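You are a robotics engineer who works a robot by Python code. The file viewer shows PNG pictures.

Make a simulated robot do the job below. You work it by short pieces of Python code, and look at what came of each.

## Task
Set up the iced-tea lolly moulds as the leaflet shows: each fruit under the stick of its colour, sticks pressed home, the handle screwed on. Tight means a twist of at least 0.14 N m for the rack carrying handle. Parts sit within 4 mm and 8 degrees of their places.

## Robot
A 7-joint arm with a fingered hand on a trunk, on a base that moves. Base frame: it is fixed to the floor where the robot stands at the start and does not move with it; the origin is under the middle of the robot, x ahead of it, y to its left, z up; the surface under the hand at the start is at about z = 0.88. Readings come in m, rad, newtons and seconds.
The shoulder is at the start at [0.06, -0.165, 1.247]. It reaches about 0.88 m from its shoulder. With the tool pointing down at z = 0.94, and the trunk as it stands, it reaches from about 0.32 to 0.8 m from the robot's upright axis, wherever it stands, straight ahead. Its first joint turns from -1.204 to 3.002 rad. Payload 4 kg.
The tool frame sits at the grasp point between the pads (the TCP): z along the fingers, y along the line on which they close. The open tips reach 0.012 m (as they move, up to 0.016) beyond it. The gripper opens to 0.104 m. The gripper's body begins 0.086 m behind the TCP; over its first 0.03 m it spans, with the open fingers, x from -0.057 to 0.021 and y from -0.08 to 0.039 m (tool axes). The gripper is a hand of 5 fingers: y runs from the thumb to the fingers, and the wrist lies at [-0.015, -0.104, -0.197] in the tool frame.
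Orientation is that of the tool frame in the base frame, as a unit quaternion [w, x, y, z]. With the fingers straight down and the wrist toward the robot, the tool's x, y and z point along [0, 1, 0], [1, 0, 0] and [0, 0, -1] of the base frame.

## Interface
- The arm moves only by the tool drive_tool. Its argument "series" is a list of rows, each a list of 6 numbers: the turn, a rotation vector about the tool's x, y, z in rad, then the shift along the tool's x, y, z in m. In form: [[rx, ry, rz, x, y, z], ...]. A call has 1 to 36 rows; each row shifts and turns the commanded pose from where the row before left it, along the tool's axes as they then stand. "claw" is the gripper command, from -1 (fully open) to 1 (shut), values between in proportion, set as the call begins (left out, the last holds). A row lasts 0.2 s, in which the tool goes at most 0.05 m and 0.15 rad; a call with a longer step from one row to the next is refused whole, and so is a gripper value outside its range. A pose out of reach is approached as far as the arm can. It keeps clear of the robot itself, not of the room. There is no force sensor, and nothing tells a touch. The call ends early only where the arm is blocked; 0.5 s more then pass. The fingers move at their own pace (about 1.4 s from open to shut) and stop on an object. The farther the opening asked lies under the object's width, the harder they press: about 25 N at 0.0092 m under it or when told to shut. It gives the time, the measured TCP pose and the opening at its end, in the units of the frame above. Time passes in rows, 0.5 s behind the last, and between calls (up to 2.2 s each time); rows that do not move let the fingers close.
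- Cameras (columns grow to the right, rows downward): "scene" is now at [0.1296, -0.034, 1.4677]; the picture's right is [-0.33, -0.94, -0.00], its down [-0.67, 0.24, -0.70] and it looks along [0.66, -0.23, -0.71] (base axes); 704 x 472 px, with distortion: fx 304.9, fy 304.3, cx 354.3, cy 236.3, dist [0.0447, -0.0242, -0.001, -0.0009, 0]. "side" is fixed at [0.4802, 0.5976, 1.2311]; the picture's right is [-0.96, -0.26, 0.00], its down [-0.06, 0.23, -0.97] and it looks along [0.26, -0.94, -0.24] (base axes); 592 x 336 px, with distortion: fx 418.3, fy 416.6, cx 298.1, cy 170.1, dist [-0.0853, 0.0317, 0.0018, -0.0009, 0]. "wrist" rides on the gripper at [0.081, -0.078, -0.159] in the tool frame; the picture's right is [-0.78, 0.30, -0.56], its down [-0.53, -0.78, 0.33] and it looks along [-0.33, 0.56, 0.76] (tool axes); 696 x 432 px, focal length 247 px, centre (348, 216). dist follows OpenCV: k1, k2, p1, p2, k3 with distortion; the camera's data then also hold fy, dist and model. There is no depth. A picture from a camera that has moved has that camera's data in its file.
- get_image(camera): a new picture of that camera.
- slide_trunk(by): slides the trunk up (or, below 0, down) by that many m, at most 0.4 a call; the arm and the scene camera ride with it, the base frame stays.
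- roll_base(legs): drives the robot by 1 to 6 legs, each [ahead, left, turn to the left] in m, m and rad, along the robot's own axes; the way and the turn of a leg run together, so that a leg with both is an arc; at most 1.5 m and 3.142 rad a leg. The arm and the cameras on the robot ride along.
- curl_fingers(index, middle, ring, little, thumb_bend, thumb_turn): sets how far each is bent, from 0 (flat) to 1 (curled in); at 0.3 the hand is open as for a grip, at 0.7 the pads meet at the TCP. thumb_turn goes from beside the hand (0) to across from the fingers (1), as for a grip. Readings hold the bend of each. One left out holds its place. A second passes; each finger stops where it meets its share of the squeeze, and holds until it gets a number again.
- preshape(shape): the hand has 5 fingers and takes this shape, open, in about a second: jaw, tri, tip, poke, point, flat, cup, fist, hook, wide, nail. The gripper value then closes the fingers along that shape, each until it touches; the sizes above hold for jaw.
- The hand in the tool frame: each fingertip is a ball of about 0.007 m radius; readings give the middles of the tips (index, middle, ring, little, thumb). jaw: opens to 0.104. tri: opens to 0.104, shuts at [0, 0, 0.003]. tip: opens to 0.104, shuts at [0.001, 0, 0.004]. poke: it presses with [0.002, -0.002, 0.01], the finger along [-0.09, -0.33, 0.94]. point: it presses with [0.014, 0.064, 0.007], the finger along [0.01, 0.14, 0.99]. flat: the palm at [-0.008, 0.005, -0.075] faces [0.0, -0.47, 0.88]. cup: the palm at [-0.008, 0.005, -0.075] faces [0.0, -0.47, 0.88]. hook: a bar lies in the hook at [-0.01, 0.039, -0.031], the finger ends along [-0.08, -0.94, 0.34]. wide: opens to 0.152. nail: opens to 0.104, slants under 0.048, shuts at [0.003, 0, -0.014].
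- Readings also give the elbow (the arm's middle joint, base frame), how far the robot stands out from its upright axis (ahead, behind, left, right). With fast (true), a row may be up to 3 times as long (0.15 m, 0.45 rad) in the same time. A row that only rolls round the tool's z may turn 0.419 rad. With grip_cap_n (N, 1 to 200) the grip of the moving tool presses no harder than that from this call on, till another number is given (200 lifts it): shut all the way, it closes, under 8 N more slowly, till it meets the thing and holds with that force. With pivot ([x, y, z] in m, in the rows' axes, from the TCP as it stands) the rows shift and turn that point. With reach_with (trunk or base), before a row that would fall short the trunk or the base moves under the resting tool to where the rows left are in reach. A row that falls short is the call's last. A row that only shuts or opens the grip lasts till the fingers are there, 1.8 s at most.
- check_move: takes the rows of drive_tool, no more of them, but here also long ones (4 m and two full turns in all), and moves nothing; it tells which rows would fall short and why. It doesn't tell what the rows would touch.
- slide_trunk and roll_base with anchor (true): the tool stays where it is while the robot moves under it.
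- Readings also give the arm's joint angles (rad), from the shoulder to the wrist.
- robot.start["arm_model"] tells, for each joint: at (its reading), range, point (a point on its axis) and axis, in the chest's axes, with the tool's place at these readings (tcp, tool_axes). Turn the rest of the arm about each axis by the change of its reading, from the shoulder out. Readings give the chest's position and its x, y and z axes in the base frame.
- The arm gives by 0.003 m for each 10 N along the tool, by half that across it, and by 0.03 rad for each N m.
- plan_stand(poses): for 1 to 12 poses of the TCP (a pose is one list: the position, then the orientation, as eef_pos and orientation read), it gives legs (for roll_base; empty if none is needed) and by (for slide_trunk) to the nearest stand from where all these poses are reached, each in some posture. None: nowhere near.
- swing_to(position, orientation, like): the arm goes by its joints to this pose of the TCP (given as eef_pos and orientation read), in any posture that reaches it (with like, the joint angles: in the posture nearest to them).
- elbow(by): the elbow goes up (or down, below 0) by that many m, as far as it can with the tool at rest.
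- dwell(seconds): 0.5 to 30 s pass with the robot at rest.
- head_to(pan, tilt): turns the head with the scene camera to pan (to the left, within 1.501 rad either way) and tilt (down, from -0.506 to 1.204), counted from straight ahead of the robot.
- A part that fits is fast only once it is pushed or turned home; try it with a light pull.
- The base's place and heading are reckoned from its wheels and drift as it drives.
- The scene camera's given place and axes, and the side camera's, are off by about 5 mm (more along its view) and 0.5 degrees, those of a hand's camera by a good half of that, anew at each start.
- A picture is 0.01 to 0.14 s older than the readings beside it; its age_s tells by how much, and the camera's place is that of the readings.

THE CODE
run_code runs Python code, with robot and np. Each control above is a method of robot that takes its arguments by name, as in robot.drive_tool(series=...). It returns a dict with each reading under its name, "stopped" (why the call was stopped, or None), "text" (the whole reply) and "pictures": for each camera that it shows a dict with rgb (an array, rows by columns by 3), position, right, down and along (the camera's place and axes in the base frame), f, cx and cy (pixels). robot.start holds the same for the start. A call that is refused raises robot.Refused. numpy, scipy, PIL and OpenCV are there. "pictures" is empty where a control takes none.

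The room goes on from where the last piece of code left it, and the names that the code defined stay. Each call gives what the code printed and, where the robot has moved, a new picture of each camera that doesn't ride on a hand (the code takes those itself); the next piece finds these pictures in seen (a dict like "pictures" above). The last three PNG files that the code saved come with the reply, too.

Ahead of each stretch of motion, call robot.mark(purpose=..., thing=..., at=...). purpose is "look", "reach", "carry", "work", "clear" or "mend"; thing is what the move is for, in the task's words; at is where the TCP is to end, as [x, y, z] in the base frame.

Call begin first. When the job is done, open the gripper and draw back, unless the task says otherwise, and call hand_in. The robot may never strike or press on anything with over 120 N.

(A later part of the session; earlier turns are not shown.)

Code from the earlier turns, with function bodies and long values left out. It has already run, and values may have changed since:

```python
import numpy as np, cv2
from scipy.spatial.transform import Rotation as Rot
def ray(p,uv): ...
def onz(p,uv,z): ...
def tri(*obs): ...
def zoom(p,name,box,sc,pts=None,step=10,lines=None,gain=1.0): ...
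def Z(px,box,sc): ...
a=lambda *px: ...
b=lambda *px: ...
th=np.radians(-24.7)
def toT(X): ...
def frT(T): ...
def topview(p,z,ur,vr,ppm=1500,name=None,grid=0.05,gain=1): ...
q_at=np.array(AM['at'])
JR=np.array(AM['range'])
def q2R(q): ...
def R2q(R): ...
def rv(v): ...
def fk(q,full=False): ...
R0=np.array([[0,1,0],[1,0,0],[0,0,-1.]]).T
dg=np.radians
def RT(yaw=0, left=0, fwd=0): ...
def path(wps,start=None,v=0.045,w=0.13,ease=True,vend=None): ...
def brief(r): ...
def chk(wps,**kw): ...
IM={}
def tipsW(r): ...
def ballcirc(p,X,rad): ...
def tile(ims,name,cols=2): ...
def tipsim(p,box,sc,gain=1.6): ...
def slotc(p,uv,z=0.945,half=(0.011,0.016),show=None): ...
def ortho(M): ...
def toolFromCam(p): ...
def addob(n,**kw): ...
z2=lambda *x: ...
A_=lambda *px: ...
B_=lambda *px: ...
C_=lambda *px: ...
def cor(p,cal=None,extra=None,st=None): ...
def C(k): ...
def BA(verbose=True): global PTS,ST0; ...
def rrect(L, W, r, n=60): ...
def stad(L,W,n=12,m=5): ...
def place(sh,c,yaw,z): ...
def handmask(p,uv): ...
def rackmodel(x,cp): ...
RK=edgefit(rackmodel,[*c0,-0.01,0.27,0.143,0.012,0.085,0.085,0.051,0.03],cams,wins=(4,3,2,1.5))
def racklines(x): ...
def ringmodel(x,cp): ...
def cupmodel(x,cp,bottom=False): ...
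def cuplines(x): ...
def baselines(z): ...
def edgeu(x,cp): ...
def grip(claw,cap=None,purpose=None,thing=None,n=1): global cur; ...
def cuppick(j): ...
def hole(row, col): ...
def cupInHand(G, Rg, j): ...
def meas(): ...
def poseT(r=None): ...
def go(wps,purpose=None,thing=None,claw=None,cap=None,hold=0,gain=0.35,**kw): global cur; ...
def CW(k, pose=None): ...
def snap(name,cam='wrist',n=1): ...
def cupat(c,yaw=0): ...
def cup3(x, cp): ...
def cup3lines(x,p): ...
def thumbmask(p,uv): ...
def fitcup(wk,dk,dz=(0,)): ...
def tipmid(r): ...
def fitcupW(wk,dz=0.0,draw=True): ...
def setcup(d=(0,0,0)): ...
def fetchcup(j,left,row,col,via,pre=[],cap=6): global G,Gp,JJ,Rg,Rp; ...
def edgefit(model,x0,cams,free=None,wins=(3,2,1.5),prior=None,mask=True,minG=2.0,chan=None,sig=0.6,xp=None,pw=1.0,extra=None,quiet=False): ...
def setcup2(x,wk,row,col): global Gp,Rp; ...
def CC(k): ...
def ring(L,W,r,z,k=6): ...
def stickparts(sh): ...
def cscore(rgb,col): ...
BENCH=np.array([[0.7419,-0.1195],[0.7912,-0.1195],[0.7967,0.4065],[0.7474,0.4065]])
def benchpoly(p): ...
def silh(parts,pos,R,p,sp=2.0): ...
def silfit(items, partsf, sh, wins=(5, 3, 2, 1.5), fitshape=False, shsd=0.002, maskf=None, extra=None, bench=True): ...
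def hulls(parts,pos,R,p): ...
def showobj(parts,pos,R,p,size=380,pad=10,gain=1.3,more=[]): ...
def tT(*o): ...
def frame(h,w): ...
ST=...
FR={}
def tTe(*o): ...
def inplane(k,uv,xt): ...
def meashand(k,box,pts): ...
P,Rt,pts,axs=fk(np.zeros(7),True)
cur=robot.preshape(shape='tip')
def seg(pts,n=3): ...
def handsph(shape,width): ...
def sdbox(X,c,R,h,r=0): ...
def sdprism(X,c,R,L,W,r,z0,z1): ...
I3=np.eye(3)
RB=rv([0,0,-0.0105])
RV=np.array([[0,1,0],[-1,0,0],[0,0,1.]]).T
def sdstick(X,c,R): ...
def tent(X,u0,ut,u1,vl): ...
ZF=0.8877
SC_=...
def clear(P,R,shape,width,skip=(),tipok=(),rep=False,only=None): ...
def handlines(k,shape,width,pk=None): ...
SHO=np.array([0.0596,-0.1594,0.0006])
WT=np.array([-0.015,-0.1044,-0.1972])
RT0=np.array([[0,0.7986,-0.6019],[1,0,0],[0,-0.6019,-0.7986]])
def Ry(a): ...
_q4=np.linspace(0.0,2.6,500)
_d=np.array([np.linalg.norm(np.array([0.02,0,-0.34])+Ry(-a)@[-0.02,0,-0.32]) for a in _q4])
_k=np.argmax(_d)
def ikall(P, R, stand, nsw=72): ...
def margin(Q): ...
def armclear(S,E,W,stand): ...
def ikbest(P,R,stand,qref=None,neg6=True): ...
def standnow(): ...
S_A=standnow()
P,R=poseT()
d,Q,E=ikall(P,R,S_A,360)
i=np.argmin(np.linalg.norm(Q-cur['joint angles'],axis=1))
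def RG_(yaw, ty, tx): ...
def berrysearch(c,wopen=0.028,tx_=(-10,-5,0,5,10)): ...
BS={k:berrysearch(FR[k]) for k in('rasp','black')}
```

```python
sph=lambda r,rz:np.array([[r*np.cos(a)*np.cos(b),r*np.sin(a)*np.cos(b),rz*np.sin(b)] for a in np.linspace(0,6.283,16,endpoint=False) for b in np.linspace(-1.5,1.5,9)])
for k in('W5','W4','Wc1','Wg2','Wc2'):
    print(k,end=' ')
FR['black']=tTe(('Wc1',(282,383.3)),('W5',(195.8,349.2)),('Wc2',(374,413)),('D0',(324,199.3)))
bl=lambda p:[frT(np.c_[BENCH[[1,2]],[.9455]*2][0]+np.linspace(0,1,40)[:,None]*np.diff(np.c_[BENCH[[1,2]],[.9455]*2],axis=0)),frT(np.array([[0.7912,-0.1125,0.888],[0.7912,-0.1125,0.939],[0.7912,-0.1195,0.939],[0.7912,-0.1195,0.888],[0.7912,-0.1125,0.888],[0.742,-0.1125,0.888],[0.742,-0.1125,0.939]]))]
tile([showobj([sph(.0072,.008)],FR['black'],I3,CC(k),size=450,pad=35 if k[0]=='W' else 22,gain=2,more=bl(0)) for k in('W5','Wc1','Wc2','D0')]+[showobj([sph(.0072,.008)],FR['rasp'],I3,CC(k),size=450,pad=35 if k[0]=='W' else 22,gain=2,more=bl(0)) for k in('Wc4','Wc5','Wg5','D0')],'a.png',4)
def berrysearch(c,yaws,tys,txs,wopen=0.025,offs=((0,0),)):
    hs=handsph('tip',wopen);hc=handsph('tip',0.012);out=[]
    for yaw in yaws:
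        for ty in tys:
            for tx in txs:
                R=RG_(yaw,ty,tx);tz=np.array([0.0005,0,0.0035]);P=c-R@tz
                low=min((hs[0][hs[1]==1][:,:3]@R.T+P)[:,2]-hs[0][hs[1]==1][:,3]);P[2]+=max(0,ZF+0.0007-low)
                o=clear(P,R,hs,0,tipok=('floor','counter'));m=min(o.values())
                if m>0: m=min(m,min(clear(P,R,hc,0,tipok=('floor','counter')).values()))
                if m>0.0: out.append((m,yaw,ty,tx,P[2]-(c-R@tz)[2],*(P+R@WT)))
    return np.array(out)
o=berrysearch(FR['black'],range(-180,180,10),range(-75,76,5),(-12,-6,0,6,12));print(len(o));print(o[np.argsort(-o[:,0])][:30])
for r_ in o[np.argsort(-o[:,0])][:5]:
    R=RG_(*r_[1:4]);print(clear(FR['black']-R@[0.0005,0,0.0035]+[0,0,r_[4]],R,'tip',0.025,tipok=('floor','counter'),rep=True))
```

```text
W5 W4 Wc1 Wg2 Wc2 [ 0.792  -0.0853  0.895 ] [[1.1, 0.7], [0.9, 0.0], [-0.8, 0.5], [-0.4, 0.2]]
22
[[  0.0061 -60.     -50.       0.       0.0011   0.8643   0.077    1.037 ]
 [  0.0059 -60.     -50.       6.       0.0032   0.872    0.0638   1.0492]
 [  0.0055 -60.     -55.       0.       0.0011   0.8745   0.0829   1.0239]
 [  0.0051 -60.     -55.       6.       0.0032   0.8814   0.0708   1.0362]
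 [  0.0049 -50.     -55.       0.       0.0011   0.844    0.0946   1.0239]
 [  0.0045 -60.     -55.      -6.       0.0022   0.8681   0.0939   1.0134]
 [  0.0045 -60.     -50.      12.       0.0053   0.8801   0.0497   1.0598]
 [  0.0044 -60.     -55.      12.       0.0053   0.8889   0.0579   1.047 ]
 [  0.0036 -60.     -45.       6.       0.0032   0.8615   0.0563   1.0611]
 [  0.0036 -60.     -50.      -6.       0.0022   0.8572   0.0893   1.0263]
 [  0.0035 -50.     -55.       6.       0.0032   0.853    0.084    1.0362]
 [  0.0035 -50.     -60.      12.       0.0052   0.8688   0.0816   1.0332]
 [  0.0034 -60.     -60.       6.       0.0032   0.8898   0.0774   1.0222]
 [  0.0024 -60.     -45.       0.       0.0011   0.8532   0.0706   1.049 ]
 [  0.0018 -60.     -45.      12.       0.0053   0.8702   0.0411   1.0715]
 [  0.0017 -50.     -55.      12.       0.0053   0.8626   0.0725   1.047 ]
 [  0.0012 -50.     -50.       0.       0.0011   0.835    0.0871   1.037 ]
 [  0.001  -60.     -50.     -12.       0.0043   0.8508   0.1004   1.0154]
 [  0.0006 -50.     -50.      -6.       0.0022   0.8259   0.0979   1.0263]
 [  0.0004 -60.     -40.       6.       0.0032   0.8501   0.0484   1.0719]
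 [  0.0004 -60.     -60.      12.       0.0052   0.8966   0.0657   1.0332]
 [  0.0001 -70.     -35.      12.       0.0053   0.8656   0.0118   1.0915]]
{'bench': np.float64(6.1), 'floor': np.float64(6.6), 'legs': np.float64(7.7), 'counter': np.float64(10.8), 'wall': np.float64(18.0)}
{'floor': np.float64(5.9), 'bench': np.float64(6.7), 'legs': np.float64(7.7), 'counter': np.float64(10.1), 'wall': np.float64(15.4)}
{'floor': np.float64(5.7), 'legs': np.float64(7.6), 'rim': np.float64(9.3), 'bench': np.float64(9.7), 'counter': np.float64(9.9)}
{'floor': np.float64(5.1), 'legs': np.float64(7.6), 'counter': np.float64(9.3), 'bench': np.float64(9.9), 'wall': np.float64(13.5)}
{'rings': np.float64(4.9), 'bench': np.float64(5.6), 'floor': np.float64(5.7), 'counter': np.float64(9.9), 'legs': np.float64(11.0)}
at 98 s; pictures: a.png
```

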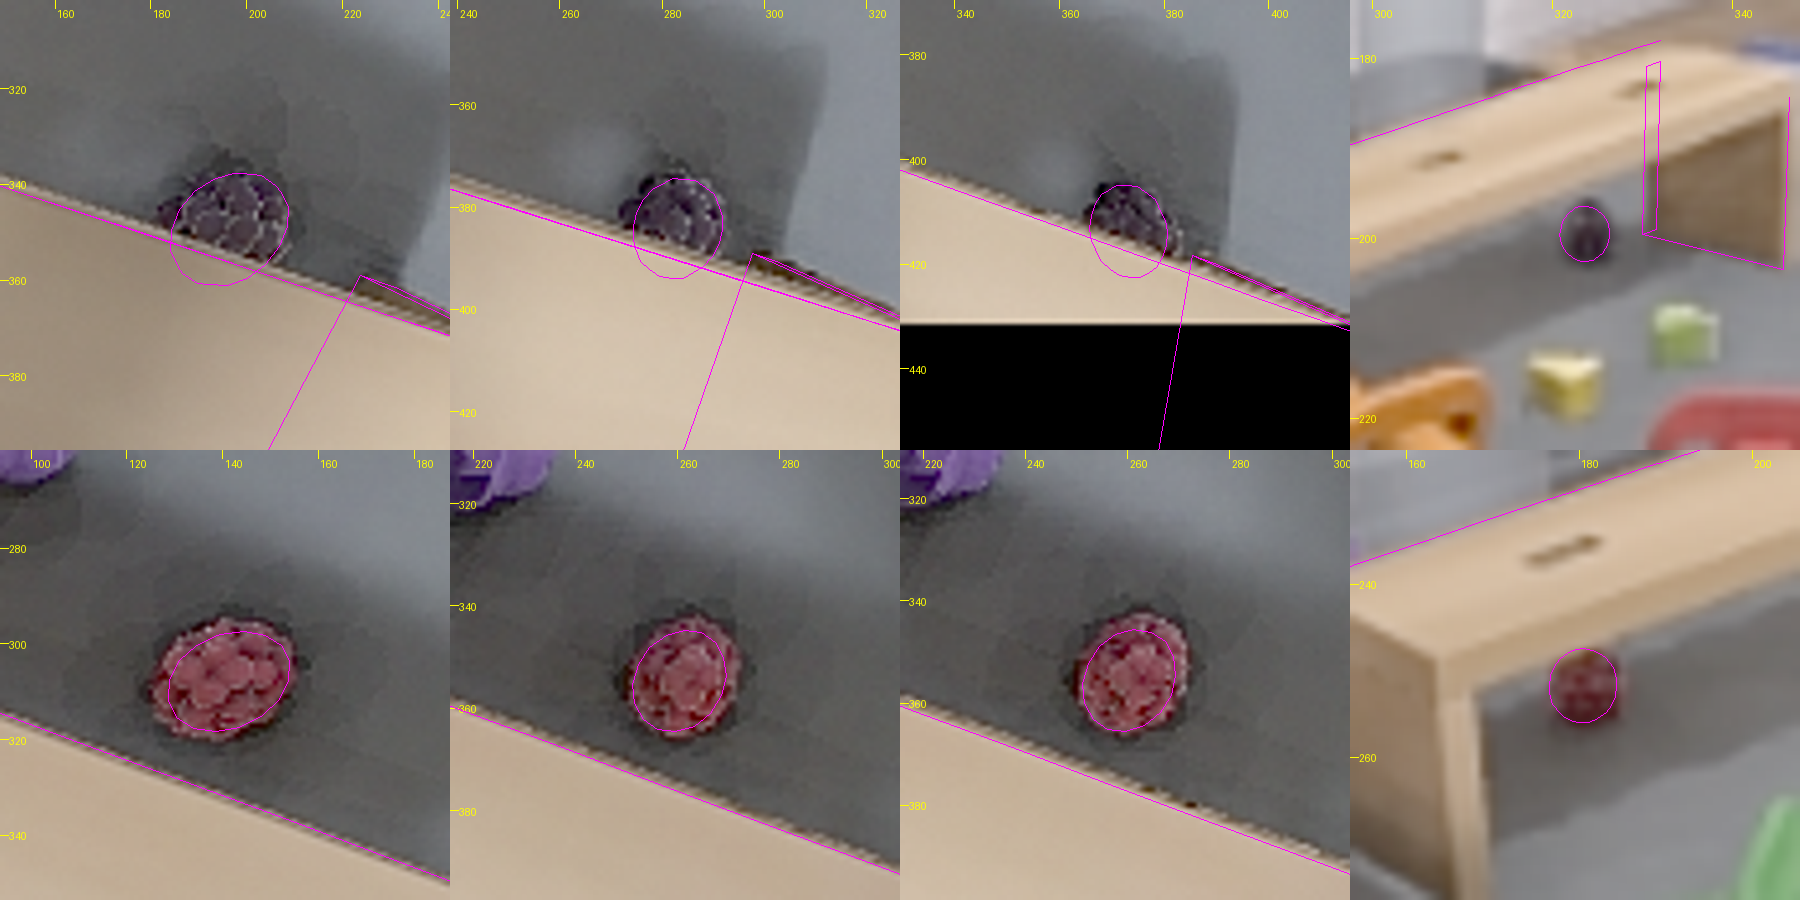

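```python
SC_['bench']=lambda X:sdbox(X,np.array([0.7695,0.1436,0.9422]),RB,[0.0252,0.263,0.0035])
FR['black']=np.array([0.7925,-0.0852,0.8958]);FR['rasp']=np.array([0.8078,0.3379,0.8958])
WG={}
for n,o in dict(orange=([('Wm5',(351,390.8)),('W2',(60,132)),('W1',(87.5,88.3))],[('Wm5',(343,378.3)),('W2',(49.5,111.8)),('W1',(81.5,78.8))],[('Wm5',(338,395.3)),('W2',(26.7,123))]),
  lemon=([('Wm5',(402,332.3)),('Wh4',(294.7,148.3)),('W2',(188.6,126.8)),('W1',(165.3,86.2))],[('Wm5',(396.3,344)),('Wh4',(286.3,154)),('W2',(172.8,131.5)),('W1',(155,89))],[('Wm5',(406.5,345.5)),('Wh4',(297.5,158.5)),('W2',(188.8,141.5)),('W1',(165.5,94.7))]),
  lime=([('Wm5',(422.5,349.7)),('Wh4',(315.5,167.8)),('W3',(40,371)),('W2',(212,157.6)),('W1',(182.5,104.3))],[('Wm5',(431,348.2)),('Wh4',(325.5,169.5)),('W3',(82,362)),('W2',(224.8,162)),('W1',(193.3,107.8))],[('Wm5',(429.5,360.3)),('Wh4',(321,177.5)),('W3',(57.5,391)),('W1',(187,112.8))])).items():
    print(n);WG[n]=np.array([tTe(*x) for x in o]);d=WG[n][1:,:2]-WG[n][0,:2];print('  R',np.linalg.norm(d,axis=1),'ang',np.degrees(np.arctan2(d[:,1],d[:,0])))
```

```text
orange
[0.643  0.0768 0.8981] [[0.0, 0.1], [0.2, -0.2], [-0.1, 0.1]]
[0.6521 0.092  0.8983] [[0.0, 0.1], [-0.6, -0.3], [0.3, 0.1]]
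[0.6338 0.0925 0.8981] [[-0.1, 0.1], [0.3, -0.1]]
  R [0.0177 0.0182] ang [ 59.3277 120.3602]
lemon
[0.7355 0.018  0.8994] [[0.4, -0.1], [-0.1, 0.4], [-0.0, -0.8], [-0.1, 0.2]]
[0.7169 0.0239 0.8989] [[0.3, -0.1], [-0.5, 0.3], [0.7, -0.4], [-0.2, 0.2]]
[0.7205 0.0065 0.8994] [[0.2, 0.2], [-0.4, 0.6], [0.3, -0.7], [0.2, -0.1]]
  R [0.0195 0.0189] ang [ 162.3472 -142.5009]
lime
[ 0.7238 -0.0235  0.9006] [[0.6, 1.1], [-0.5, 0.2], [1.3, -2.4], [-0.0, -0.4], [0.1, -0.0]]
[ 0.7321 -0.0389  0.9002] [[0.4, 0.4], [-0.3, 0.5], [-0.1, -1.2], [0.4, -0.1], [-0.0, -0.2]]
[ 0.7148 -0.0388  0.8992] [[0.1, 0.6], [-0.0, 0.1], [-0.5, -0.8], [0.3, -0.2]]
  R [0.0175 0.0177] ang [ -61.5225 -120.3139]
at 98 s; pictures: none, as the robot has not moved
```

```python
WP=dict(orange=(np.array([0.643,0.0768]),89.8),lemon=(np.array([0.7353,0.018]),190.),lime=(np.array([0.7236,-0.0235]),-91.))
e2=lambda a:np.array([np.cos(dg(a)),np.sin(dg(a))])
def wedgepinch(n,side,phi,Rw=0.018):
    # side: which flat face; phi: rind contact angle from that face (over 60: on the corner). returns fingertip centres (face, rind)
    ap,d=WP[n];a0=d-side*30;nA=e2(a0-side*90);nR=e2(a0+side*phi);cR=ap+Rw*e2(a0+side*min(phi,60))
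    ln=nR-nA;ln/=np.linalg.norm(ln);t=((cR-ap)@nA)/(ln@nA);cA=cR-t*ln
    return cA+0.007*nA,cR+0.007*nR
def wedgesearch(n,extra=0.008,phis=(35,45,55,70,90),tys=range(-60,61,10),txs=(-10,0,10),skip=()):
    out=[]
    for side in(1,-1):
        for phi in phis:
            A,B=wedgepinch(n,side,phi);wd=np.linalg.norm(A-B)-0.0145;hs=handsph('tip',wd+extra);hc=handsph('tip',wd-0.002)
            for sg in(1,-1):
                yaw=np.degrees(np.arctan2(*(sg*(B-A))[::-1]))
                for ty in tys:
                    for tx in txs:
                        R=RG_(yaw,ty,tx);P=np.r_[(A+B)/2,0.895]-R@[0.0005,0,0.0035]
                        low=min((hs[0][hs[1]==1][:,:3]@R.T+P)[:,2]-hs[0][hs[1]==1][:,3]);dz=max(0,ZF+0.0007-low);P[2]+=dz
                        if dz>0.0045: continue
                        o=clear(P,R,hs,0,tipok=('floor','counter'),skip=skip);m=min(o.values())
                        if m>-0.002: out.append((min(m,min(clear(P,R,hc,0,tipok=('floor','counter'),skip=skip).values())),side,phi,yaw,ty,tx,dz,wd,*(P+R@WT)))
    return np.array(out)
WS={}
for n in WP:
    o=WS[n]=wedgesearch(n);print(n,len(o));print(o[np.argsort(-o[:,0])][:14])
```

```text
orange 104
[[  0.0038   1.      35.     -57.7    -30.     -10.       0.0029   0.0096   0.649    0.2515   1.0586]
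 [  0.0035   1.      35.     -57.7    -20.     -10.       0.003    0.0096   0.6201   0.2358   1.0708]
 [  0.0032   1.      35.     -57.7    -10.     -10.       0.003    0.0096   0.5904   0.2183   1.0772]
 [  0.0031   1.      35.     122.3     30.      10.       0.0034   0.0096   0.783    0.0898   1.0801]
 [  0.003    1.      45.     -52.7    -30.     -10.       0.0032   0.0122   0.6324   0.2499   1.0588]
 [  0.0029   1.      35.     -57.7    -40.       0.       0.0011   0.0096   0.6906   0.2424   1.0598]
 [  0.0027   1.      45.     -52.7    -20.     -10.       0.0032   0.0122   0.605    0.2317   1.071 ]
 [  0.0026   1.      35.     122.3     20.      10.       0.0035   0.0096   0.7556   0.076    1.0972]
 [  0.0025   1.      35.     -57.7      0.     -10.       0.0031   0.0096   0.5607   0.1996   1.0776]
 [  0.0025   1.      45.     127.3     40.      10.       0.0035   0.0122   0.8039   0.1138   1.0582]
 [  0.0024   1.      45.     -52.7    -10.     -10.       0.0033   0.0122   0.5769   0.2117   1.0774]
 [  0.0024   1.      55.     -47.7    -40.     -10.       0.0033   0.0143   0.6405   0.2647   1.0414]
 [  0.0024   1.      55.     -47.7    -30.     -10.       0.0034   0.0143   0.6161   0.2467   1.059 ]
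 [  0.0024   1.      55.     -47.7    -50.     -10.       0.0033   0.0143   0.6629   0.2797   1.0189]]
lemon 66
[[   0.0091    1.       90.     -110.       20.       10.        0.004     0.0151    0.6703    0.1089    1.0976]
 [   0.009     1.       90.     -110.       30.      -10.        0.0039    0.0151    0.6623    0.1764    1.0443]
 [   0.0084    1.       45.       47.5     -40.      -10.        0.0032    0.0122    0.5466   -0.0003    1.0412]
 [   0.0082    1.       90.     -110.       20.        0.        0.0007    0.0151    0.6817    0.1403    1.079 ]
 [   0.0078    1.       55.       52.5     -40.      -10.        0.0033    0.0143    0.5508   -0.0177    1.0414]
 [   0.0077   -1.       90.      -50.       40.      -10.        0.004     0.0151    0.5333    0.0255    1.0225]
 [   0.0076    1.       90.     -110.       30.       10.        0.0039    0.0151    0.6426    0.1222    1.0806]
 [   0.0076    1.       35.       42.5     -40.      -10.        0.0029    0.0096    0.5441    0.0174    1.041 ]
 [   0.007     1.       90.     -110.       30.        0.        0.0006    0.0151    0.653     0.1508    1.0616]
 [   0.0069   -1.       90.      -50.       40.        0.        0.0006    0.0151    0.5484    0.0076    1.0394]
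 [   0.0068    1.       70.     -120.       30.        0.        0.0006    0.0151    0.6781    0.1612    1.0616]
 [   0.0067    1.       70.     -120.       30.       10.        0.0039    0.0151    0.6629    0.1348    1.0806]
 [   0.0067    1.       70.       60.      -40.      -10.        0.0034    0.0151    0.5574   -0.0412    1.0415]
 [   0.0061    1.       90.     -110.       20.      -10.        0.0038    0.0151    0.692     0.1687    1.0612]]
lime 93
[[   0.0123    1.       35.      -58.5      30.      -10.        0.0034    0.0096    0.5533    0.0146    1.0438]
 [   0.0103    1.       35.      -58.5      30.        0.        0.0006    0.0096    0.5675   -0.0086    1.0616]
 [   0.0093    1.       35.      121.5     -20.       10.        0.0039    0.0096    0.7091   -0.1254    1.1079]
 [   0.009     1.       35.      -58.5      30.       10.        0.0034    0.0096    0.5834   -0.0346    1.0801]
 [   0.0086    1.       45.      -53.5      40.       10.        0.0035    0.0122    0.5622   -0.0582    1.0582]
 [   0.0085    1.       35.      -58.5      40.       10.        0.0033    0.0096    0.5583   -0.0454    1.058 ]
 [   0.0085   -1.       35.     -123.5      40.       10.        0.0033    0.0096    0.6531    0.1043    1.058 ]
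 [   0.0083    1.       35.      121.5     -30.       10.        0.0039    0.0096    0.6822   -0.1444    1.0958]
 [   0.0075    1.       35.      -58.5      40.        0.        0.0006    0.0096    0.5444   -0.0228    1.0394]
 [   0.0075    1.       35.      -58.5      20.      -10.        0.0033    0.0096    0.5778    0.0331    1.0607]
 [   0.0069   -1.       35.     -123.5      40.      -10.        0.0036    0.0096    0.6807    0.146     1.022 ]
 [   0.0069   -1.       35.     -123.5      40.        0.        0.0006    0.0096    0.6678    0.1265    1.0394]
 [   0.0068    1.       45.      -53.5      30.      -10.        0.0037    0.0122    0.5519    0.0011    1.0441]
 [   0.0064   -1.       55.       46.5     -50.        0.        0.0011    0.0143    0.5464   -0.0123    1.037 ]]
at 98 s; pictures: none, as the robot has not moved
```

```python
SLOT=dict(red=(0,0),orange=(0,1),yellow=(0,2),green=(1,0),blue=(1,1),purple=(1,2))
def seat(k,flip=False):
    return hole(*SLOT[k])+[0,0,0.977],(rv([0,0,RK[3]+(np.pi if flip else 0)])@np.array([[0,1,0],[-1,0,0],[0,0,1.]]).T)   # x=+v, y=-u
def stickgrasp(sig,beta,rho,s_):
    m=np.array([np.sin(dg(rho)),np.cos(dg(rho)),0]);h=np.array([0,0,1.]);z=-(np.cos(dg(beta))*h+np.sin(dg(beta))*m);y=sig*np.cross(h,m);R=np.array([np.cross(y,z),y,z]).T
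    return s_*h-R@[0,0,0.0035],R
def upR(k):
    R=ST[k][1];return R if R[2,1]>0 else R@rv([0,0,np.pi])
def sticksearch(k,done,shape='tri',betas=range(40,111,5),rhos=range(-30,31,10),ss=(0.024,0.03,0.036),flips=(False,True),wo=0.029):
    out=[];hs=handsph(shape,wo);Rk=upR(k);c=ST[k][0];skip=['s_'+d for d in done]+['s_'+k]
    for sig in(1,-1):
        for beta in betas:
            for rho in rhos:
                for s_ in ss:
                    p,R=stickgrasp(sig,beta,rho,s_);X=hs[0][:,:3]@R.T+p
                    own=(sdprism(X,np.zeros(3),I3,.055,.033,.0165,0,.0045)-hs[0][:,3]).min();own=min(own,(sdstick(X,np.zeros(3),I3)-hs[0][:,3])[hs[1]!=1].min()+0.002)
                    if own<0.002: continue
                    P=c+Rk@p;RR=Rk@R;low=min((hs[0][hs[1]==1][:,:3]@RR.T+P)[:,2]-hs[0][hs[1]==1][:,3]);dz=max(0,(ZF if k!='blue' else 0.8835)+0.0005-low)
                    if dz>0.003: continue
                    P=P+[0,0,dz];o=clear(P,RR,hs,0,skip=skip,tipok=('floor','counter'));m1=min(o.values())
                    if m1<-0.001: continue
                    for fl in flips:
                        c2,R2=seat(k,fl);P2=c2+R2@p;o2=clear(P2,R2@R,hs,0,skip=[q for q in SC_ if q[:2]=='s_']);X2=X@R2.T+c2
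                        m2=min(list(o2.values())+[(sdstick(X2,*seat(d))-hs[0][:,3]).min() for d in done])
                        if m2>0: out.append((min(m1,m2,own),m1,m2,own,sig,beta,rho,s_,fl,dz,*(P+RR@WT)))
    return np.array(out)
order=['red','orange','yellow','green','blue']
SS={}
for i,k in enumerate(order):
    o=SS[k]=sticksearch(k,order[:i]);print(k,len(o))
    if len(o):
        for sig in(1,-1):
            for fl in(0,1):
                g=o[(o[:,4]==sig)&(o[:,8]==fl)]
                if len(g): print(' sig',sig,'flip',fl,'beta',g[:,5].min(),g[:,5].max());print(g[np.argsort(-g[:,0]+np.abs(g[:,6])*1e-4)][:4])
```

```text
red 511
 sig 1 flip 0 beta 40.0 75.0
[[  0.0094   0.0094   0.0119   0.0101   1.      65.     -20.       0.03     0.       0.       0.5753   0.0919   1.1283]
 [  0.0083   0.0083   0.0223   0.0125   1.      45.     -10.       0.036    0.       0.       0.4999   0.1271   1.0936]
 [  0.0083   0.0083   0.0228   0.0125   1.      40.     -10.       0.036    0.       0.       0.4901   0.1376   1.0836]
 [  0.0092   0.0092   0.015    0.0105   1.      60.     -20.       0.03     0.       0.       0.564    0.1045   1.124 ]]
 sig 1 flip 1 beta 40.0 85.0
[[  0.0096   0.0096   0.0142   0.0097   1.      75.     -20.       0.03     1.       0.       0.5974   0.0649   1.1328]
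 [  0.0095   0.0096   0.014    0.0095   1.      80.     -20.       0.03     1.       0.       0.6078   0.0508   1.1328]
 [  0.0095   0.0095   0.0144   0.0099   1.      70.     -20.       0.03     1.       0.       0.5865   0.0786   1.1312]
 [  0.0094   0.0094   0.0146   0.0101   1.      65.     -20.       0.03     1.       0.       0.5753   0.0919   1.1283]]
 sig -1 flip 0 beta 40.0 95.0
[[  0.0112   0.0112   0.0206   0.0137  -1.      65.     -20.       0.036    0.       0.       0.7095   0.2342   1.047 ]
 [  0.0112   0.0112   0.0204   0.0141  -1.      70.     -20.       0.036    0.       0.       0.721    0.222    1.0523]
 [  0.0107   0.0107   0.021    0.0134  -1.      60.     -20.       0.036    0.       0.       0.6979   0.2456   1.0403]
 [  0.0104   0.0104   0.0202   0.0145  -1.      75.     -20.       0.036    0.       0.       0.7323   0.2092   1.0562]]
 sig -1 flip 1 beta 40.0 90.0
[[  0.0112   0.0112   0.0206   0.0137  -1.      65.     -20.       0.036    1.       0.       0.7095   0.2342   1.047 ]
 [  0.0112   0.0112   0.0204   0.0141  -1.      70.     -20.       0.036    1.       0.       0.721    0.222    1.0523]
 [  0.0107   0.0107   0.021    0.0134  -1.      60.     -20.       0.036    1.       0.       0.6979   0.2456   1.0403]
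 [  0.0104   0.0104   0.0202   0.0145  -1.      75.     -20.       0.036    1.       0.       0.7323   0.2092   1.0562]]
orange 84
 sig 1 flip 0 beta 55.0 75.0
[[ 0.0091  0.0091  0.011   0.0133  1.     65.     10.      0.036   0.      0.0023  0.5534 -0.0102  1.0533]
 [ 0.0084  0.0084  0.0103  0.0105  1.     60.     10.      0.03    0.      0.0013  0.5454 -0.0086  1.0432]
 [ 0.0084  0.0084  0.0162  0.013   1.     60.     10.      0.036   0.      0.0028  0.5397 -0.0078  1.0432]
 [ 0.0076  0.0076  0.0153  0.0108  1.     55.     10.      0.03    0.      0.0018  0.5327 -0.0061  1.0318]]
 sig -1 flip 0 beta 55.0 95.0
[[ 0.0123  0.0123  0.013   0.0145 -1.     90.      0.      0.036   0.      0.      0.6344  0.2232  1.0792]
 [ 0.0113  0.0113  0.0199  0.0145 -1.     85.      0.      0.036   0.      0.0001  0.6181  0.2251  1.0729]
 [ 0.011   0.011   0.02    0.0142 -1.     80.      0.      0.036   0.      0.0008  0.6024  0.2268  1.0659]
 [ 0.0105  0.0105  0.0202  0.0138 -1.     75.      0.      0.036   0.      0.0014  0.5875  0.2283  1.0576]]
 sig -1 flip 1 beta 55.0 90.0
[[  0.0092   0.0092   0.012    0.0135  -1.      70.       0.       0.036    1.       0.0021   0.5733   0.2296   1.0479]
 [  0.0094   0.0109   0.0094   0.0099  -1.      70.     -10.       0.03     1.       0.0021   0.5884   0.2565   1.0269]
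 [  0.0067   0.0097   0.0067   0.0099  -1.      70.       0.       0.03     1.       0.0006   0.5791   0.2289   1.0479]
 [  0.0073   0.0073   0.0146   0.0101  -1.      65.     -10.       0.03     1.       0.0021   0.575    0.2562   1.0156]]
yellow 0
green 0
blue 0
at 98 s; pictures: none, as the robot has not moved
```

```python
for i,k in enumerate(order):
    if i<2: continue
    for shape,ss in(('tip',(0.015,0.018,0.022,0.027,0.033,0.04)),('tri',(0.022,0.026))):
        o=sticksearch(k,order[:i],shape,betas=range(55,106,5),rhos=range(-40,41,10),ss=ss,wo=0.026,flips=(False,));print(k,shape,len(o))
        for sig in(1,-1):
            if len(o):
                g=o[(o[:,4]==sig)]
                if len(g): print(' sig',sig,'beta',g[:,5].min(),g[:,5].max());print(g[np.argsort(-g[:,0]+np.abs(g[:,6])*3e-5)][:6])
for k in('yellow','green'):
  for sig in(1,-1):
    for s_ in(0.018,0.03):
        p,R=stickgrasp(sig,85,0,s_);Rk=upR(k);print(k,sig,s_,clear(ST[k][0]+Rk@p,Rk@R,'tip',0.026,skip=['s_'+k],rep=True))
```

```text
yellow tip 0
yellow tri 0
green tip 69
 sig 1 beta 70.0 105.0
[[  0.0032   0.0038   0.0077   0.0032   1.      85.     -10.       0.015    0.       0.       0.6803   0.4842   1.1085]
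 [  0.0031   0.0039   0.0076   0.0031   1.      90.     -10.       0.015    0.       0.       0.6675   0.4729   1.1125]
 [  0.0023   0.0026   0.0071   0.0023   1.      95.       0.       0.015    0.       0.       0.6276   0.4853   1.0992]
 [  0.0026   0.0039   0.0064   0.0026   1.      95.     -10.       0.015    0.       0.       0.6544   0.4615   1.1149]
 [  0.0022   0.0022   0.0076   0.0031   1.      90.       0.       0.015    0.       0.       0.6405   0.4969   1.0968]
 [  0.0027   0.0039   0.0027   0.0056   1.      95.     -20.       0.018    0.       0.0007   0.6836   0.4369   1.1243]]
 sig -1 beta 65.0 105.0
[[  0.0024   0.0031   0.0069   0.0024  -1.      80.       0.       0.015    0.       0.       0.8264   0.3829   1.0813]
 [  0.0024   0.0029   0.0069   0.0024  -1.      75.       0.       0.015    0.       0.       0.8377   0.3927   1.0722]
 [  0.0027   0.0027   0.0093   0.0047  -1.      85.     -10.       0.018    0.       0.       0.8353   0.346    1.0689]
 [  0.0026   0.0026   0.0087   0.004   -1.      90.     -10.       0.018    0.       0.       0.8233   0.3349   1.0754]
 [  0.0026   0.0026   0.0079   0.003   -1.      95.     -10.       0.018    0.       0.       0.8108   0.3236   1.0803]
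 [  0.0019   0.0019   0.0069   0.0024  -1.      70.       0.       0.015    0.       0.       0.8484   0.402    1.0617]]
green tri 2
 sig -1 beta 100.0 105.0
[[  0.0005   0.0005   0.004    0.0022  -1.     105.     -20.       0.026    0.       0.002    0.8051   0.2798   1.0611]
 [ -0.001   -0.001    0.0081   0.0032  -1.     100.     -20.       0.026    0.       0.002    0.8187   0.2908   1.059 ]]
blue tip 0
blue tri 0
yellow 1 0.018 {'wall': np.float64(-2.7), 'rings': np.float64(1.8), 'floor': np.float64(3.4), 'counter': np.float64(7.6), 'bench': np.float64(28.5)}
yellow 1 0.03 {'wall': np.float64(-13.0), 'rings': np.float64(-7.1), 'floor': np.float64(0.1), 'counter': np.float64(4.3), 'bench': np.float64(37.1)}
yellow -1 0.018 {'wall': np.float64(-70.8), 'rings': np.float64(3.2), 'floor': np.float64(3.8), 'counter': np.float64(8.0), 'bench': np.float64(32.1)}
yellow -1 0.03 {'wall': np.float64(-81.1), 'rings': np.float64(-7.1), 'floor': np.float64(0.6), 'counter': np.float64(4.8), 'rim': np.float64(37.5)}
green 1 0.018 {'rim': np.float64(0.1), 'floor': np.float64(6.2), 'bench': np.float64(8.8), 'counter': np.float64(10.4), 'legs': np.float64(12.6)}
green 1 0.03 {'rim': np.float64(-7.3), 'bench': np.float64(0.1), 'legs': np.float64(2.3), 'floor': np.float64(3.2), 'counter': np.float64(7.4)}
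green -1 0.018 {'rim': np.float64(1.3), 'floor': np.float64(5.9), 'counter': np.float64(10.1), 'bench': np.float64(11.6), 'legs': np.float64(15.8)}
green -1 0.03 {'rim': np.float64(-5.7), 'bench': np.float64(2.8), 'floor': np.float64(2.9), 'counter': np.float64(7.1), 'legs': np.float64(11.5)}
at 98 s; pictures: none, as the robot has not moved
```

```python
QL=np.unique(np.array([p['r']['joint angles'] for k,p in IM.items() if 'r' in p and k[0]=='W']).round(2),axis=0)
def jac(q):
    P,R,pts,axs=fk(q,True);return np.vstack([np.cross(axs,P-pts).T,axs.T])
def null(q):
    n=np.linalg.svd(jac(q))[2][-1];return n*np.sign(n[2])
NL=np.array([null(q) for q in QL]);mid=JR.mean(1);half=(JR[:,1]-JR[:,0])/2
for q,n in zip(QL,NL): print(q,'start',round(n@(q-q_at),2),'mid',round(n@((q-mid)/half**2),2),'zero',round(n@q,2))
```

```text
[ 0.65  1.67 -0.99  2.17  1.03 -0.69  0.82] start 0.4 mid -0.05 zero -1.07
[ 0.69  1.76 -1.08  1.98  0.83 -0.7   0.61] start 0.46 mid -0.05 zero -1.06
[ 0.74  1.71 -1.08  2.04  1.09 -0.71  0.58] start 0.28 mid -0.08 zero -1.19
[ 0.74  1.74 -0.88  2.2   1.28 -0.79  0.7 ] start 0.4 mid -0.05 zero -0.98
[ 0.74  1.78 -0.86  2.07  1.04 -0.93  0.48] start 0.42 mid -0.04 zero -0.91
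[ 0.74  1.83 -0.96  2.02  1.05 -0.8   0.44] start 0.45 mid -0.04 zero -0.93
[ 0.76  1.93 -1.28  2.31  1.1  -0.42  0.79] start 0.74 mid -0.07 zero -1.14
[ 0.78  1.99 -0.9   2.36  1.52 -0.7   0.64] start 0.48 mid 0.01 zero -0.62
[ 0.79  1.99 -0.9   2.36  1.52 -0.69  0.64] start 0.47 mid 0.01 zero -0.63
[ 0.79  2.05 -1.13  2.36  1.48 -0.48  0.55] start 0.51 mid -0.02 zero -0.85
[ 0.82  1.78 -0.99  2.1   1.23 -0.81  0.52] start 0.28 mid -0.07 zero -1.1
[ 0.91  1.99 -1.42  2.22  1.06 -0.46  0.61] start 0.58 mid -0.12 zero -1.37
[ 0.91  1.99 -1.42  2.22  1.06 -0.45  0.61] start 0.59 mid -0.12 zero -1.37
[ 0.91  2.08 -1.24  2.2   1.03 -0.65  0.45] start 0.58 mid -0.08 zero -1.12
[ 0.91  2.08 -1.21  2.24  1.44 -0.58  0.36] start 0.36 mid -0.06 zero -1.02
[ 0.92  1.32 -0.68  2.06  0.92 -1.5   0.48] start 0.44 mid -0.05 zero -1.18
[ 0.95  1.96 -1.47  2.15  0.69 -0.59  0.69] start 0.59 mid -0.12 zero -1.33
[ 0.95  1.96 -1.46  2.15  0.7  -0.59  0.69] start 0.59 mid -0.12 zero -1.32
[ 1.14  0.62 -0.98  1.79  0.81 -1.49  0.98] start 0.28 mid -0.01 zero -1.37
[ 1.16  1.95 -0.85  1.6   1.9  -1.27 -0.26] start -0.0 mid -0.01 zero -0.34
[ 1.16  1.95 -0.85  1.6   1.91 -1.27 -0.26] start -0.0 mid -0.01 zero -0.33
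[ 1.18  0.49 -0.96  0.89  0.54 -1.12  0.26] start 0.64 mid -0.08 zero -1.27
[ 1.18  0.56 -0.88  0.76  0.61 -1.03  0.06] start 0.73 mid -0.08 zero -1.19
[ 1.18  0.56 -0.88  0.76  0.61 -1.01  0.06] start 0.72 mid -0.08 zero -1.2
[ 1.19  0.69 -0.87  1.06  0.65 -1.22  0.12] start 0.67 mid -0.06 zero -1.23
[ 1.2   0.35 -1.02  0.94  0.72 -1.1   0.54] start 0.45 mid -0.08 zero -1.4
[ 1.2   0.35 -1.02  0.94  0.73 -1.1   0.54] start 0.45 mid -0.08 zero -1.4
[ 1.2   0.46 -1.    0.93  0.74 -1.1   0.39] start 0.48 mid -0.08 zero -1.38
[ 1.23  0.22 -1.07  0.87  0.76 -1.06  0.65] start 0.39 mid -0.09 zero -1.47
[ 1.23  0.22 -1.07  0.88  0.76 -1.07  0.65] start 0.39 mid -0.09 zero -1.47
[ 1.24  0.04 -1.03  0.73  0.73 -1.01  0.71] start 0.49 mid -0.09 zero -1.42
[ 1.26  0.66 -0.87  0.98  0.66 -1.23  0.08] start 0.69 mid -0.07 zero -1.23
at 98 s; pictures: none, as the robot has not moved
```

```python
def simarm(q,Q,RR,stand,gain=0.25):
    Cq=rv([0,0,stand[2]]);c0=np.array([stand[0],stand[1],stand[3]]);q=np.array(q,float);out=[]
    for P,R in zip(Q,RR):
        Pl=Cq.T@(P-c0);Rl=Cq.T@R
        for it in range(8):
            p,r,pts,axs=fk(q,True);J=np.vstack([np.cross(axs,p-pts).T,axs.T*0.3]);e=np.r_[Pl-p,0.3*Rot.from_matrix(Rl@r.T).as_rotvec()]
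            z=(q-mid)/half;Wi=np.diag(np.clip(1.02-z**6,0.02,1));Jp=Wi@J.T@np.linalg.inv(J@Wi@J.T+1e-5*np.eye(6));dq=Jp@e
            if it<2: dq+=(np.eye(7)-Jp@J)@(-gain*(z/half)*(1+3*z**4))
            dq*=min(1,0.3/np.abs(dq).max());q=np.clip(q+dq,JR[:,0]+0.02,JR[:,1]-0.02)
            if it>=3 and np.linalg.norm(e)<2e-4: break
        p,r,pts,axs=fk(q,True);X=pts@Cq.T+c0;a,b=armclear(X[1],X[3:4],X[5],stand)
        out.append(np.r_[q,np.linalg.norm(Pl-p)+0.2*Rot.from_matrix(Rl@r.T).magnitude(),margin(q[None])[0],a[0],b[0],X[3]])
    return np.array(out)
def simpath(wps,start,q,stand,shape=None,width=0.02,skip=(),name='',held=None,pr=True,**kw):
    rows,Q,RR=path(wps,start=start,**kw);o=simarm(q,Q,RR,stand);hc={}
    if shape:
        hs=handsph(shape,width)
        if held is not None: hs=(np.vstack([hs[0],held]),np.r_[hs[1],np.ones(len(held),int)])
        Pp,Rp_=start
        for P,R in zip(Q,RR):
            for t in(0.33,0.67,1):
                for k,v in clear(Pp*(1-t)+P*t,ortho(Rp_*(1-t)+R*t),hs,0,skip=skip,tipok=('floor','counter')).items(): hc[k]=min(hc.get(k,9),v)
            Pp,Rp_=P,R
    if pr: print('%-10s rows %d ikerr %.1fmm jm %.2f arm %.3f body %.3f dq %.2f'%(name,len(Q),o[:,7].max()*1000,o[:,8].min(),o[:,9].min(),o[:,10].min(),np.abs(np.diff(np.vstack([q,o[:,:7]]),axis=0)).max()),'q',o[-1,:7].round(2),'E',o[-1,11:].round(2),{k:round(float(v)*1000,1) for k,v in sorted(hc.items(),key=lambda t:t[1])[:3]})
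    return (Q[-1],RR[-1]),o[-1,:7],o
TP=np.array([0.0005,0,0.0035])
def lowfix(P,R,w,shape='tip',z=None):
    hs=handsph(shape,w);low=min((hs[0][hs[1]==1][:,:3]@R.T+P)[:,2]-hs[0][hs[1]==1][:,3]);return P+[0,0,max(0,(z or ZF+0.0007)-low)]
def berrygrasp(n,yaw,ty,tx,w): R=RG_(yaw,ty,tx);return lowfix(FR[n]-R@TP,R,w),R,w
def wedgegrasp(n,side,phi,sg,ty,tx,extra=0.008):
    A,B=wedgepinch(n,side,phi);w=np.linalg.norm(A-B)-0.0145+extra;R=RG_(np.degrees(np.arctan2(*(sg*(B-A))[::-1])),ty,tx);return lowfix(np.r_[(A+B)/2,0.895]-R@TP,R,w),R,w
def yawof(R): return round(float(np.degrees(np.arctan2(R[1,1],R[0,1]))),1)
FG=dict(rasp=berrygrasp('rasp',80,20,-8,0.027),orange=wedgegrasp('orange',1,45,-1,-30,-8),lemon=wedgegrasp('lemon',1,55,1,25,0),lime=wedgegrasp('lime',1,50,1,35,0),blue=berrygrasp('blue',-60,0,0,0.026),black=berrygrasp('black',-60,-51,0,0.026))
for k,(P,R,w) in FG.items(): print(k,P,yawof(R),w,clear(P,R,'tip',w,rep=True,tipok=('floor','counter')),P+R@WT)
for k in('lemon','lime'):
    o=WS[k];g=o[(o[:,2]>=45)&(o[:,2]<=55)&(o[:,5]==0)];print(k);print(g[np.argsort(-g[:,0])][:10])
```

```text
rasp [0.8094 0.3372 0.9015] 80.0 0.027 {'s_purple': np.float64(5.3), 'bench': np.float64(6.6), 'floor': np.float64(13.8), 'counter': np.float64(18.0), 'rings': np.float64(26.9)} [0.8674 0.1965 1.0654]
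orange [0.6455 0.0915 0.9008] -52.7 0.020210917020301283 {'s_red': np.float64(2.6), 'rim': np.float64(7.3), 's_orange': np.float64(9.2), 'floor': np.float64(11.6), 'counter': np.float64(15.8)} [0.6359 0.2454 1.0628]
lemon [0.7221 0.0163 0.8986] -127.5 0.022312323284876825 {'bench': np.float64(0.5), 's_red': np.float64(9.1), 'floor': np.float64(11.2), 'counter': np.float64(15.4), 's_orange': np.float64(21.3)} [0.7087 0.1581 1.071 ]
lime [ 0.7211 -0.0378  0.8982] -51.0 0.021329431134728988 {'bench': np.float64(4.7), 'floor': np.float64(10.4), 'counter': np.float64(14.6), 'cups': np.float64(16.7), 'handle': np.float64(27.5)} [ 0.558  -0.0356  1.0511]
blue [0.6697 0.1369 0.8994] -60.0 0.026 {'s_orange': np.float64(4.8), 'floor': np.float64(11.8), 'counter': np.float64(16.0), 's_red': np.float64(30.1), 'rim': np.float64(30.3)} [0.6045 0.2199 1.0966]
black [ 0.7946 -0.084   0.8987] -60.0 0.026 {'floor': np.float64(6.4), 'bench': np.float64(6.6), 'legs': np.float64(8.0), 'counter': np.float64(10.6), 'wall': np.float64(16.9)} [0.8669 0.0783 1.0345]
lemon
[[   0.0036    1.       55.     -127.5      30.        0.        0.0006    0.0143    0.6969    0.1672    1.0616]
 [   0.0025    1.       45.       47.5     -40.        0.        0.0011    0.0122    0.5648    0.0194    1.0598]
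 [   0.0023    1.       55.       52.5     -40.        0.        0.0011    0.0143    0.5671    0.0036    1.0598]
 [   0.0006    1.       45.     -132.5      30.        0.        0.0006    0.0122    0.7083    0.1711    1.0616]
 [  -0.0011   -1.       45.      152.5     -50.        0.        0.0011    0.0122    0.7485   -0.1617    1.037 ]]
lime
[[   0.0064   -1.       55.       46.5     -50.        0.        0.0011    0.0143    0.5464   -0.0123    1.037 ]
 [   0.0046    1.       45.      -53.5      40.        0.        0.0006    0.0122    0.5464   -0.0369    1.0394]
 [   0.0046    1.       45.      -53.5      30.        0.        0.0006    0.0122    0.5681   -0.0208    1.0616]
 [   0.0043    1.       55.      -48.5      40.        0.        0.0006    0.0143    0.5495   -0.0507    1.0394]
 [   0.0037   -1.       45.     -128.5      40.        0.        0.0006    0.0122    0.6798    0.1323    1.0394]
 [   0.0036   -1.       45.       51.5     -50.        0.        0.0011    0.0122    0.5475   -0.0293    1.037 ]
 [   0.003     1.       45.      126.5     -20.        0.        0.001     0.0122    0.7403   -0.1531    1.0899]
 [   0.0011   -1.       45.     -128.5      30.        0.        0.0006    0.0122    0.701     0.1155    1.0616]
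 [   0.0006   -1.       55.       46.5     -40.        0.        0.0011    0.0143    0.5657   -0.0306    1.0598]
 [   0.0002   -1.       55.     -133.5      40.        0.        0.0006    0.0143    0.6922    0.1372    1.0394]]
at 98 s; pictures: none, as the robot has not moved
```

```python
def optwedge(n,side,sg,tys,phis=(50,55,60,65,70,75),txs=(-8,-4,0,4,8),extra=0.008):
    o=[]
    for phi in phis:
        for ty in tys:
            for tx in txs:
                P,R,w=wedgegrasp(n,side,phi,sg,ty,tx,extra);m=min(min(clear(P,R,'tip',w,tipok=('floor','counter')).values()),min(clear(P,R,'tip',0.012,tipok=('floor','counter')).values()))
                o.append((m-abs(tx)*1.5e-4-abs(phi-62)*5e-5,m,phi,ty,tx,yawof(R)))
    o=np.array(o);print(n,side,sg);print(o[np.argsort(-o[:,0])][:3])
optwedge('lemon',1,1,range(15,46,5));optwedge('lemon',-1,-1,range(15,51,5));optwedge('lime',1,1,range(20,51,5));optwedge('lime',-1,1,range(20,51,5));optwedge('orange',1,-1,range(-55,-9,5),phis=(45,50,55,60))
for yaw in(-120,-90,-60,-30,0,30,60):
    P,R,w=berrygrasp('blue',yaw,0,0,0.026);print(yaw,clear(P,R,'tip',w,rep=True,tipok=('floor','counter')))
```

```text
lemon 1 1
[[   0.0077    0.0089   75.       30.       -4.     -117.5   ]
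 [   0.0064    0.0068   70.       30.        0.     -120.    ]
 [   0.0062    0.0063   65.       30.        0.     -122.5   ]]
lemon -1 -1
[[  0.0022   0.0029  75.      40.       0.     -42.5   ]
 [  0.0018   0.0037  75.      45.       8.     -42.5   ]
 [  0.0014   0.0018  70.      40.       0.     -40.    ]]
lime 1 1
[[  0.0061   0.0073  50.      40.       4.     -51.    ]
 [  0.0054   0.0072  50.      40.       8.     -51.    ]
 [  0.0041   0.0047  50.      35.       0.     -51.    ]]
lime -1 1
[[   0.0035    0.0053   50.       35.        8.     -131.    ]
 [   0.0033    0.0045   50.       35.        4.     -131.    ]
 [   0.0032    0.0048   55.       35.        8.     -133.5   ]]
orange 1 -1
[[  0.0012   0.0021  45.     -40.       0.     -52.7   ]
 [  0.0012   0.0016  55.     -45.       0.     -47.7   ]
 [  0.0011   0.0017  50.     -40.       0.     -50.2   ]]
-120 {'s_orange': np.float64(6.7), 'floor': np.float64(11.8), 'counter': np.float64(16.0), 's_red': np.float64(30.9), 'rim': np.float64(32.0)}
-90 {'s_orange': np.float64(1.4), 'floor': np.float64(11.8), 'counter': np.float64(16.0), 's_red': np.float64(30.6), 'rim': np.float64(35.9)}
-60 {'s_orange': np.float64(4.8), 'floor': np.float64(11.8), 'counter': np.float64(16.0), 's_red': np.float64(30.1), 'rim': np.float64(30.3)}
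-30 {'s_orange': np.float64(8.2), 'floor': np.float64(11.8), 'counter': np.float64(16.0), 'rim': np.float64(20.4), 'bench': np.float64(31.3)}
0 {'floor': np.float64(11.8), 's_orange': np.float64(14.6), 'counter': np.float64(16.0), 'rim': np.float64(16.9), 'bench': np.float64(29.4)}
30 {'floor': np.float64(11.8), 's_orange': np.float64(15.7), 'counter': np.float64(16.0), 'rim': np.float64(20.1), 's_red': np.float64(26.6)}
60 {'s_orange': np.float64(7.1), 'floor': np.float64(11.8), 'counter': np.float64(16.0), 'bench': np.float64(21.2), 's_red': np.float64(27.1)}
at 98 s; pictures: none, as the robot has not moved
```

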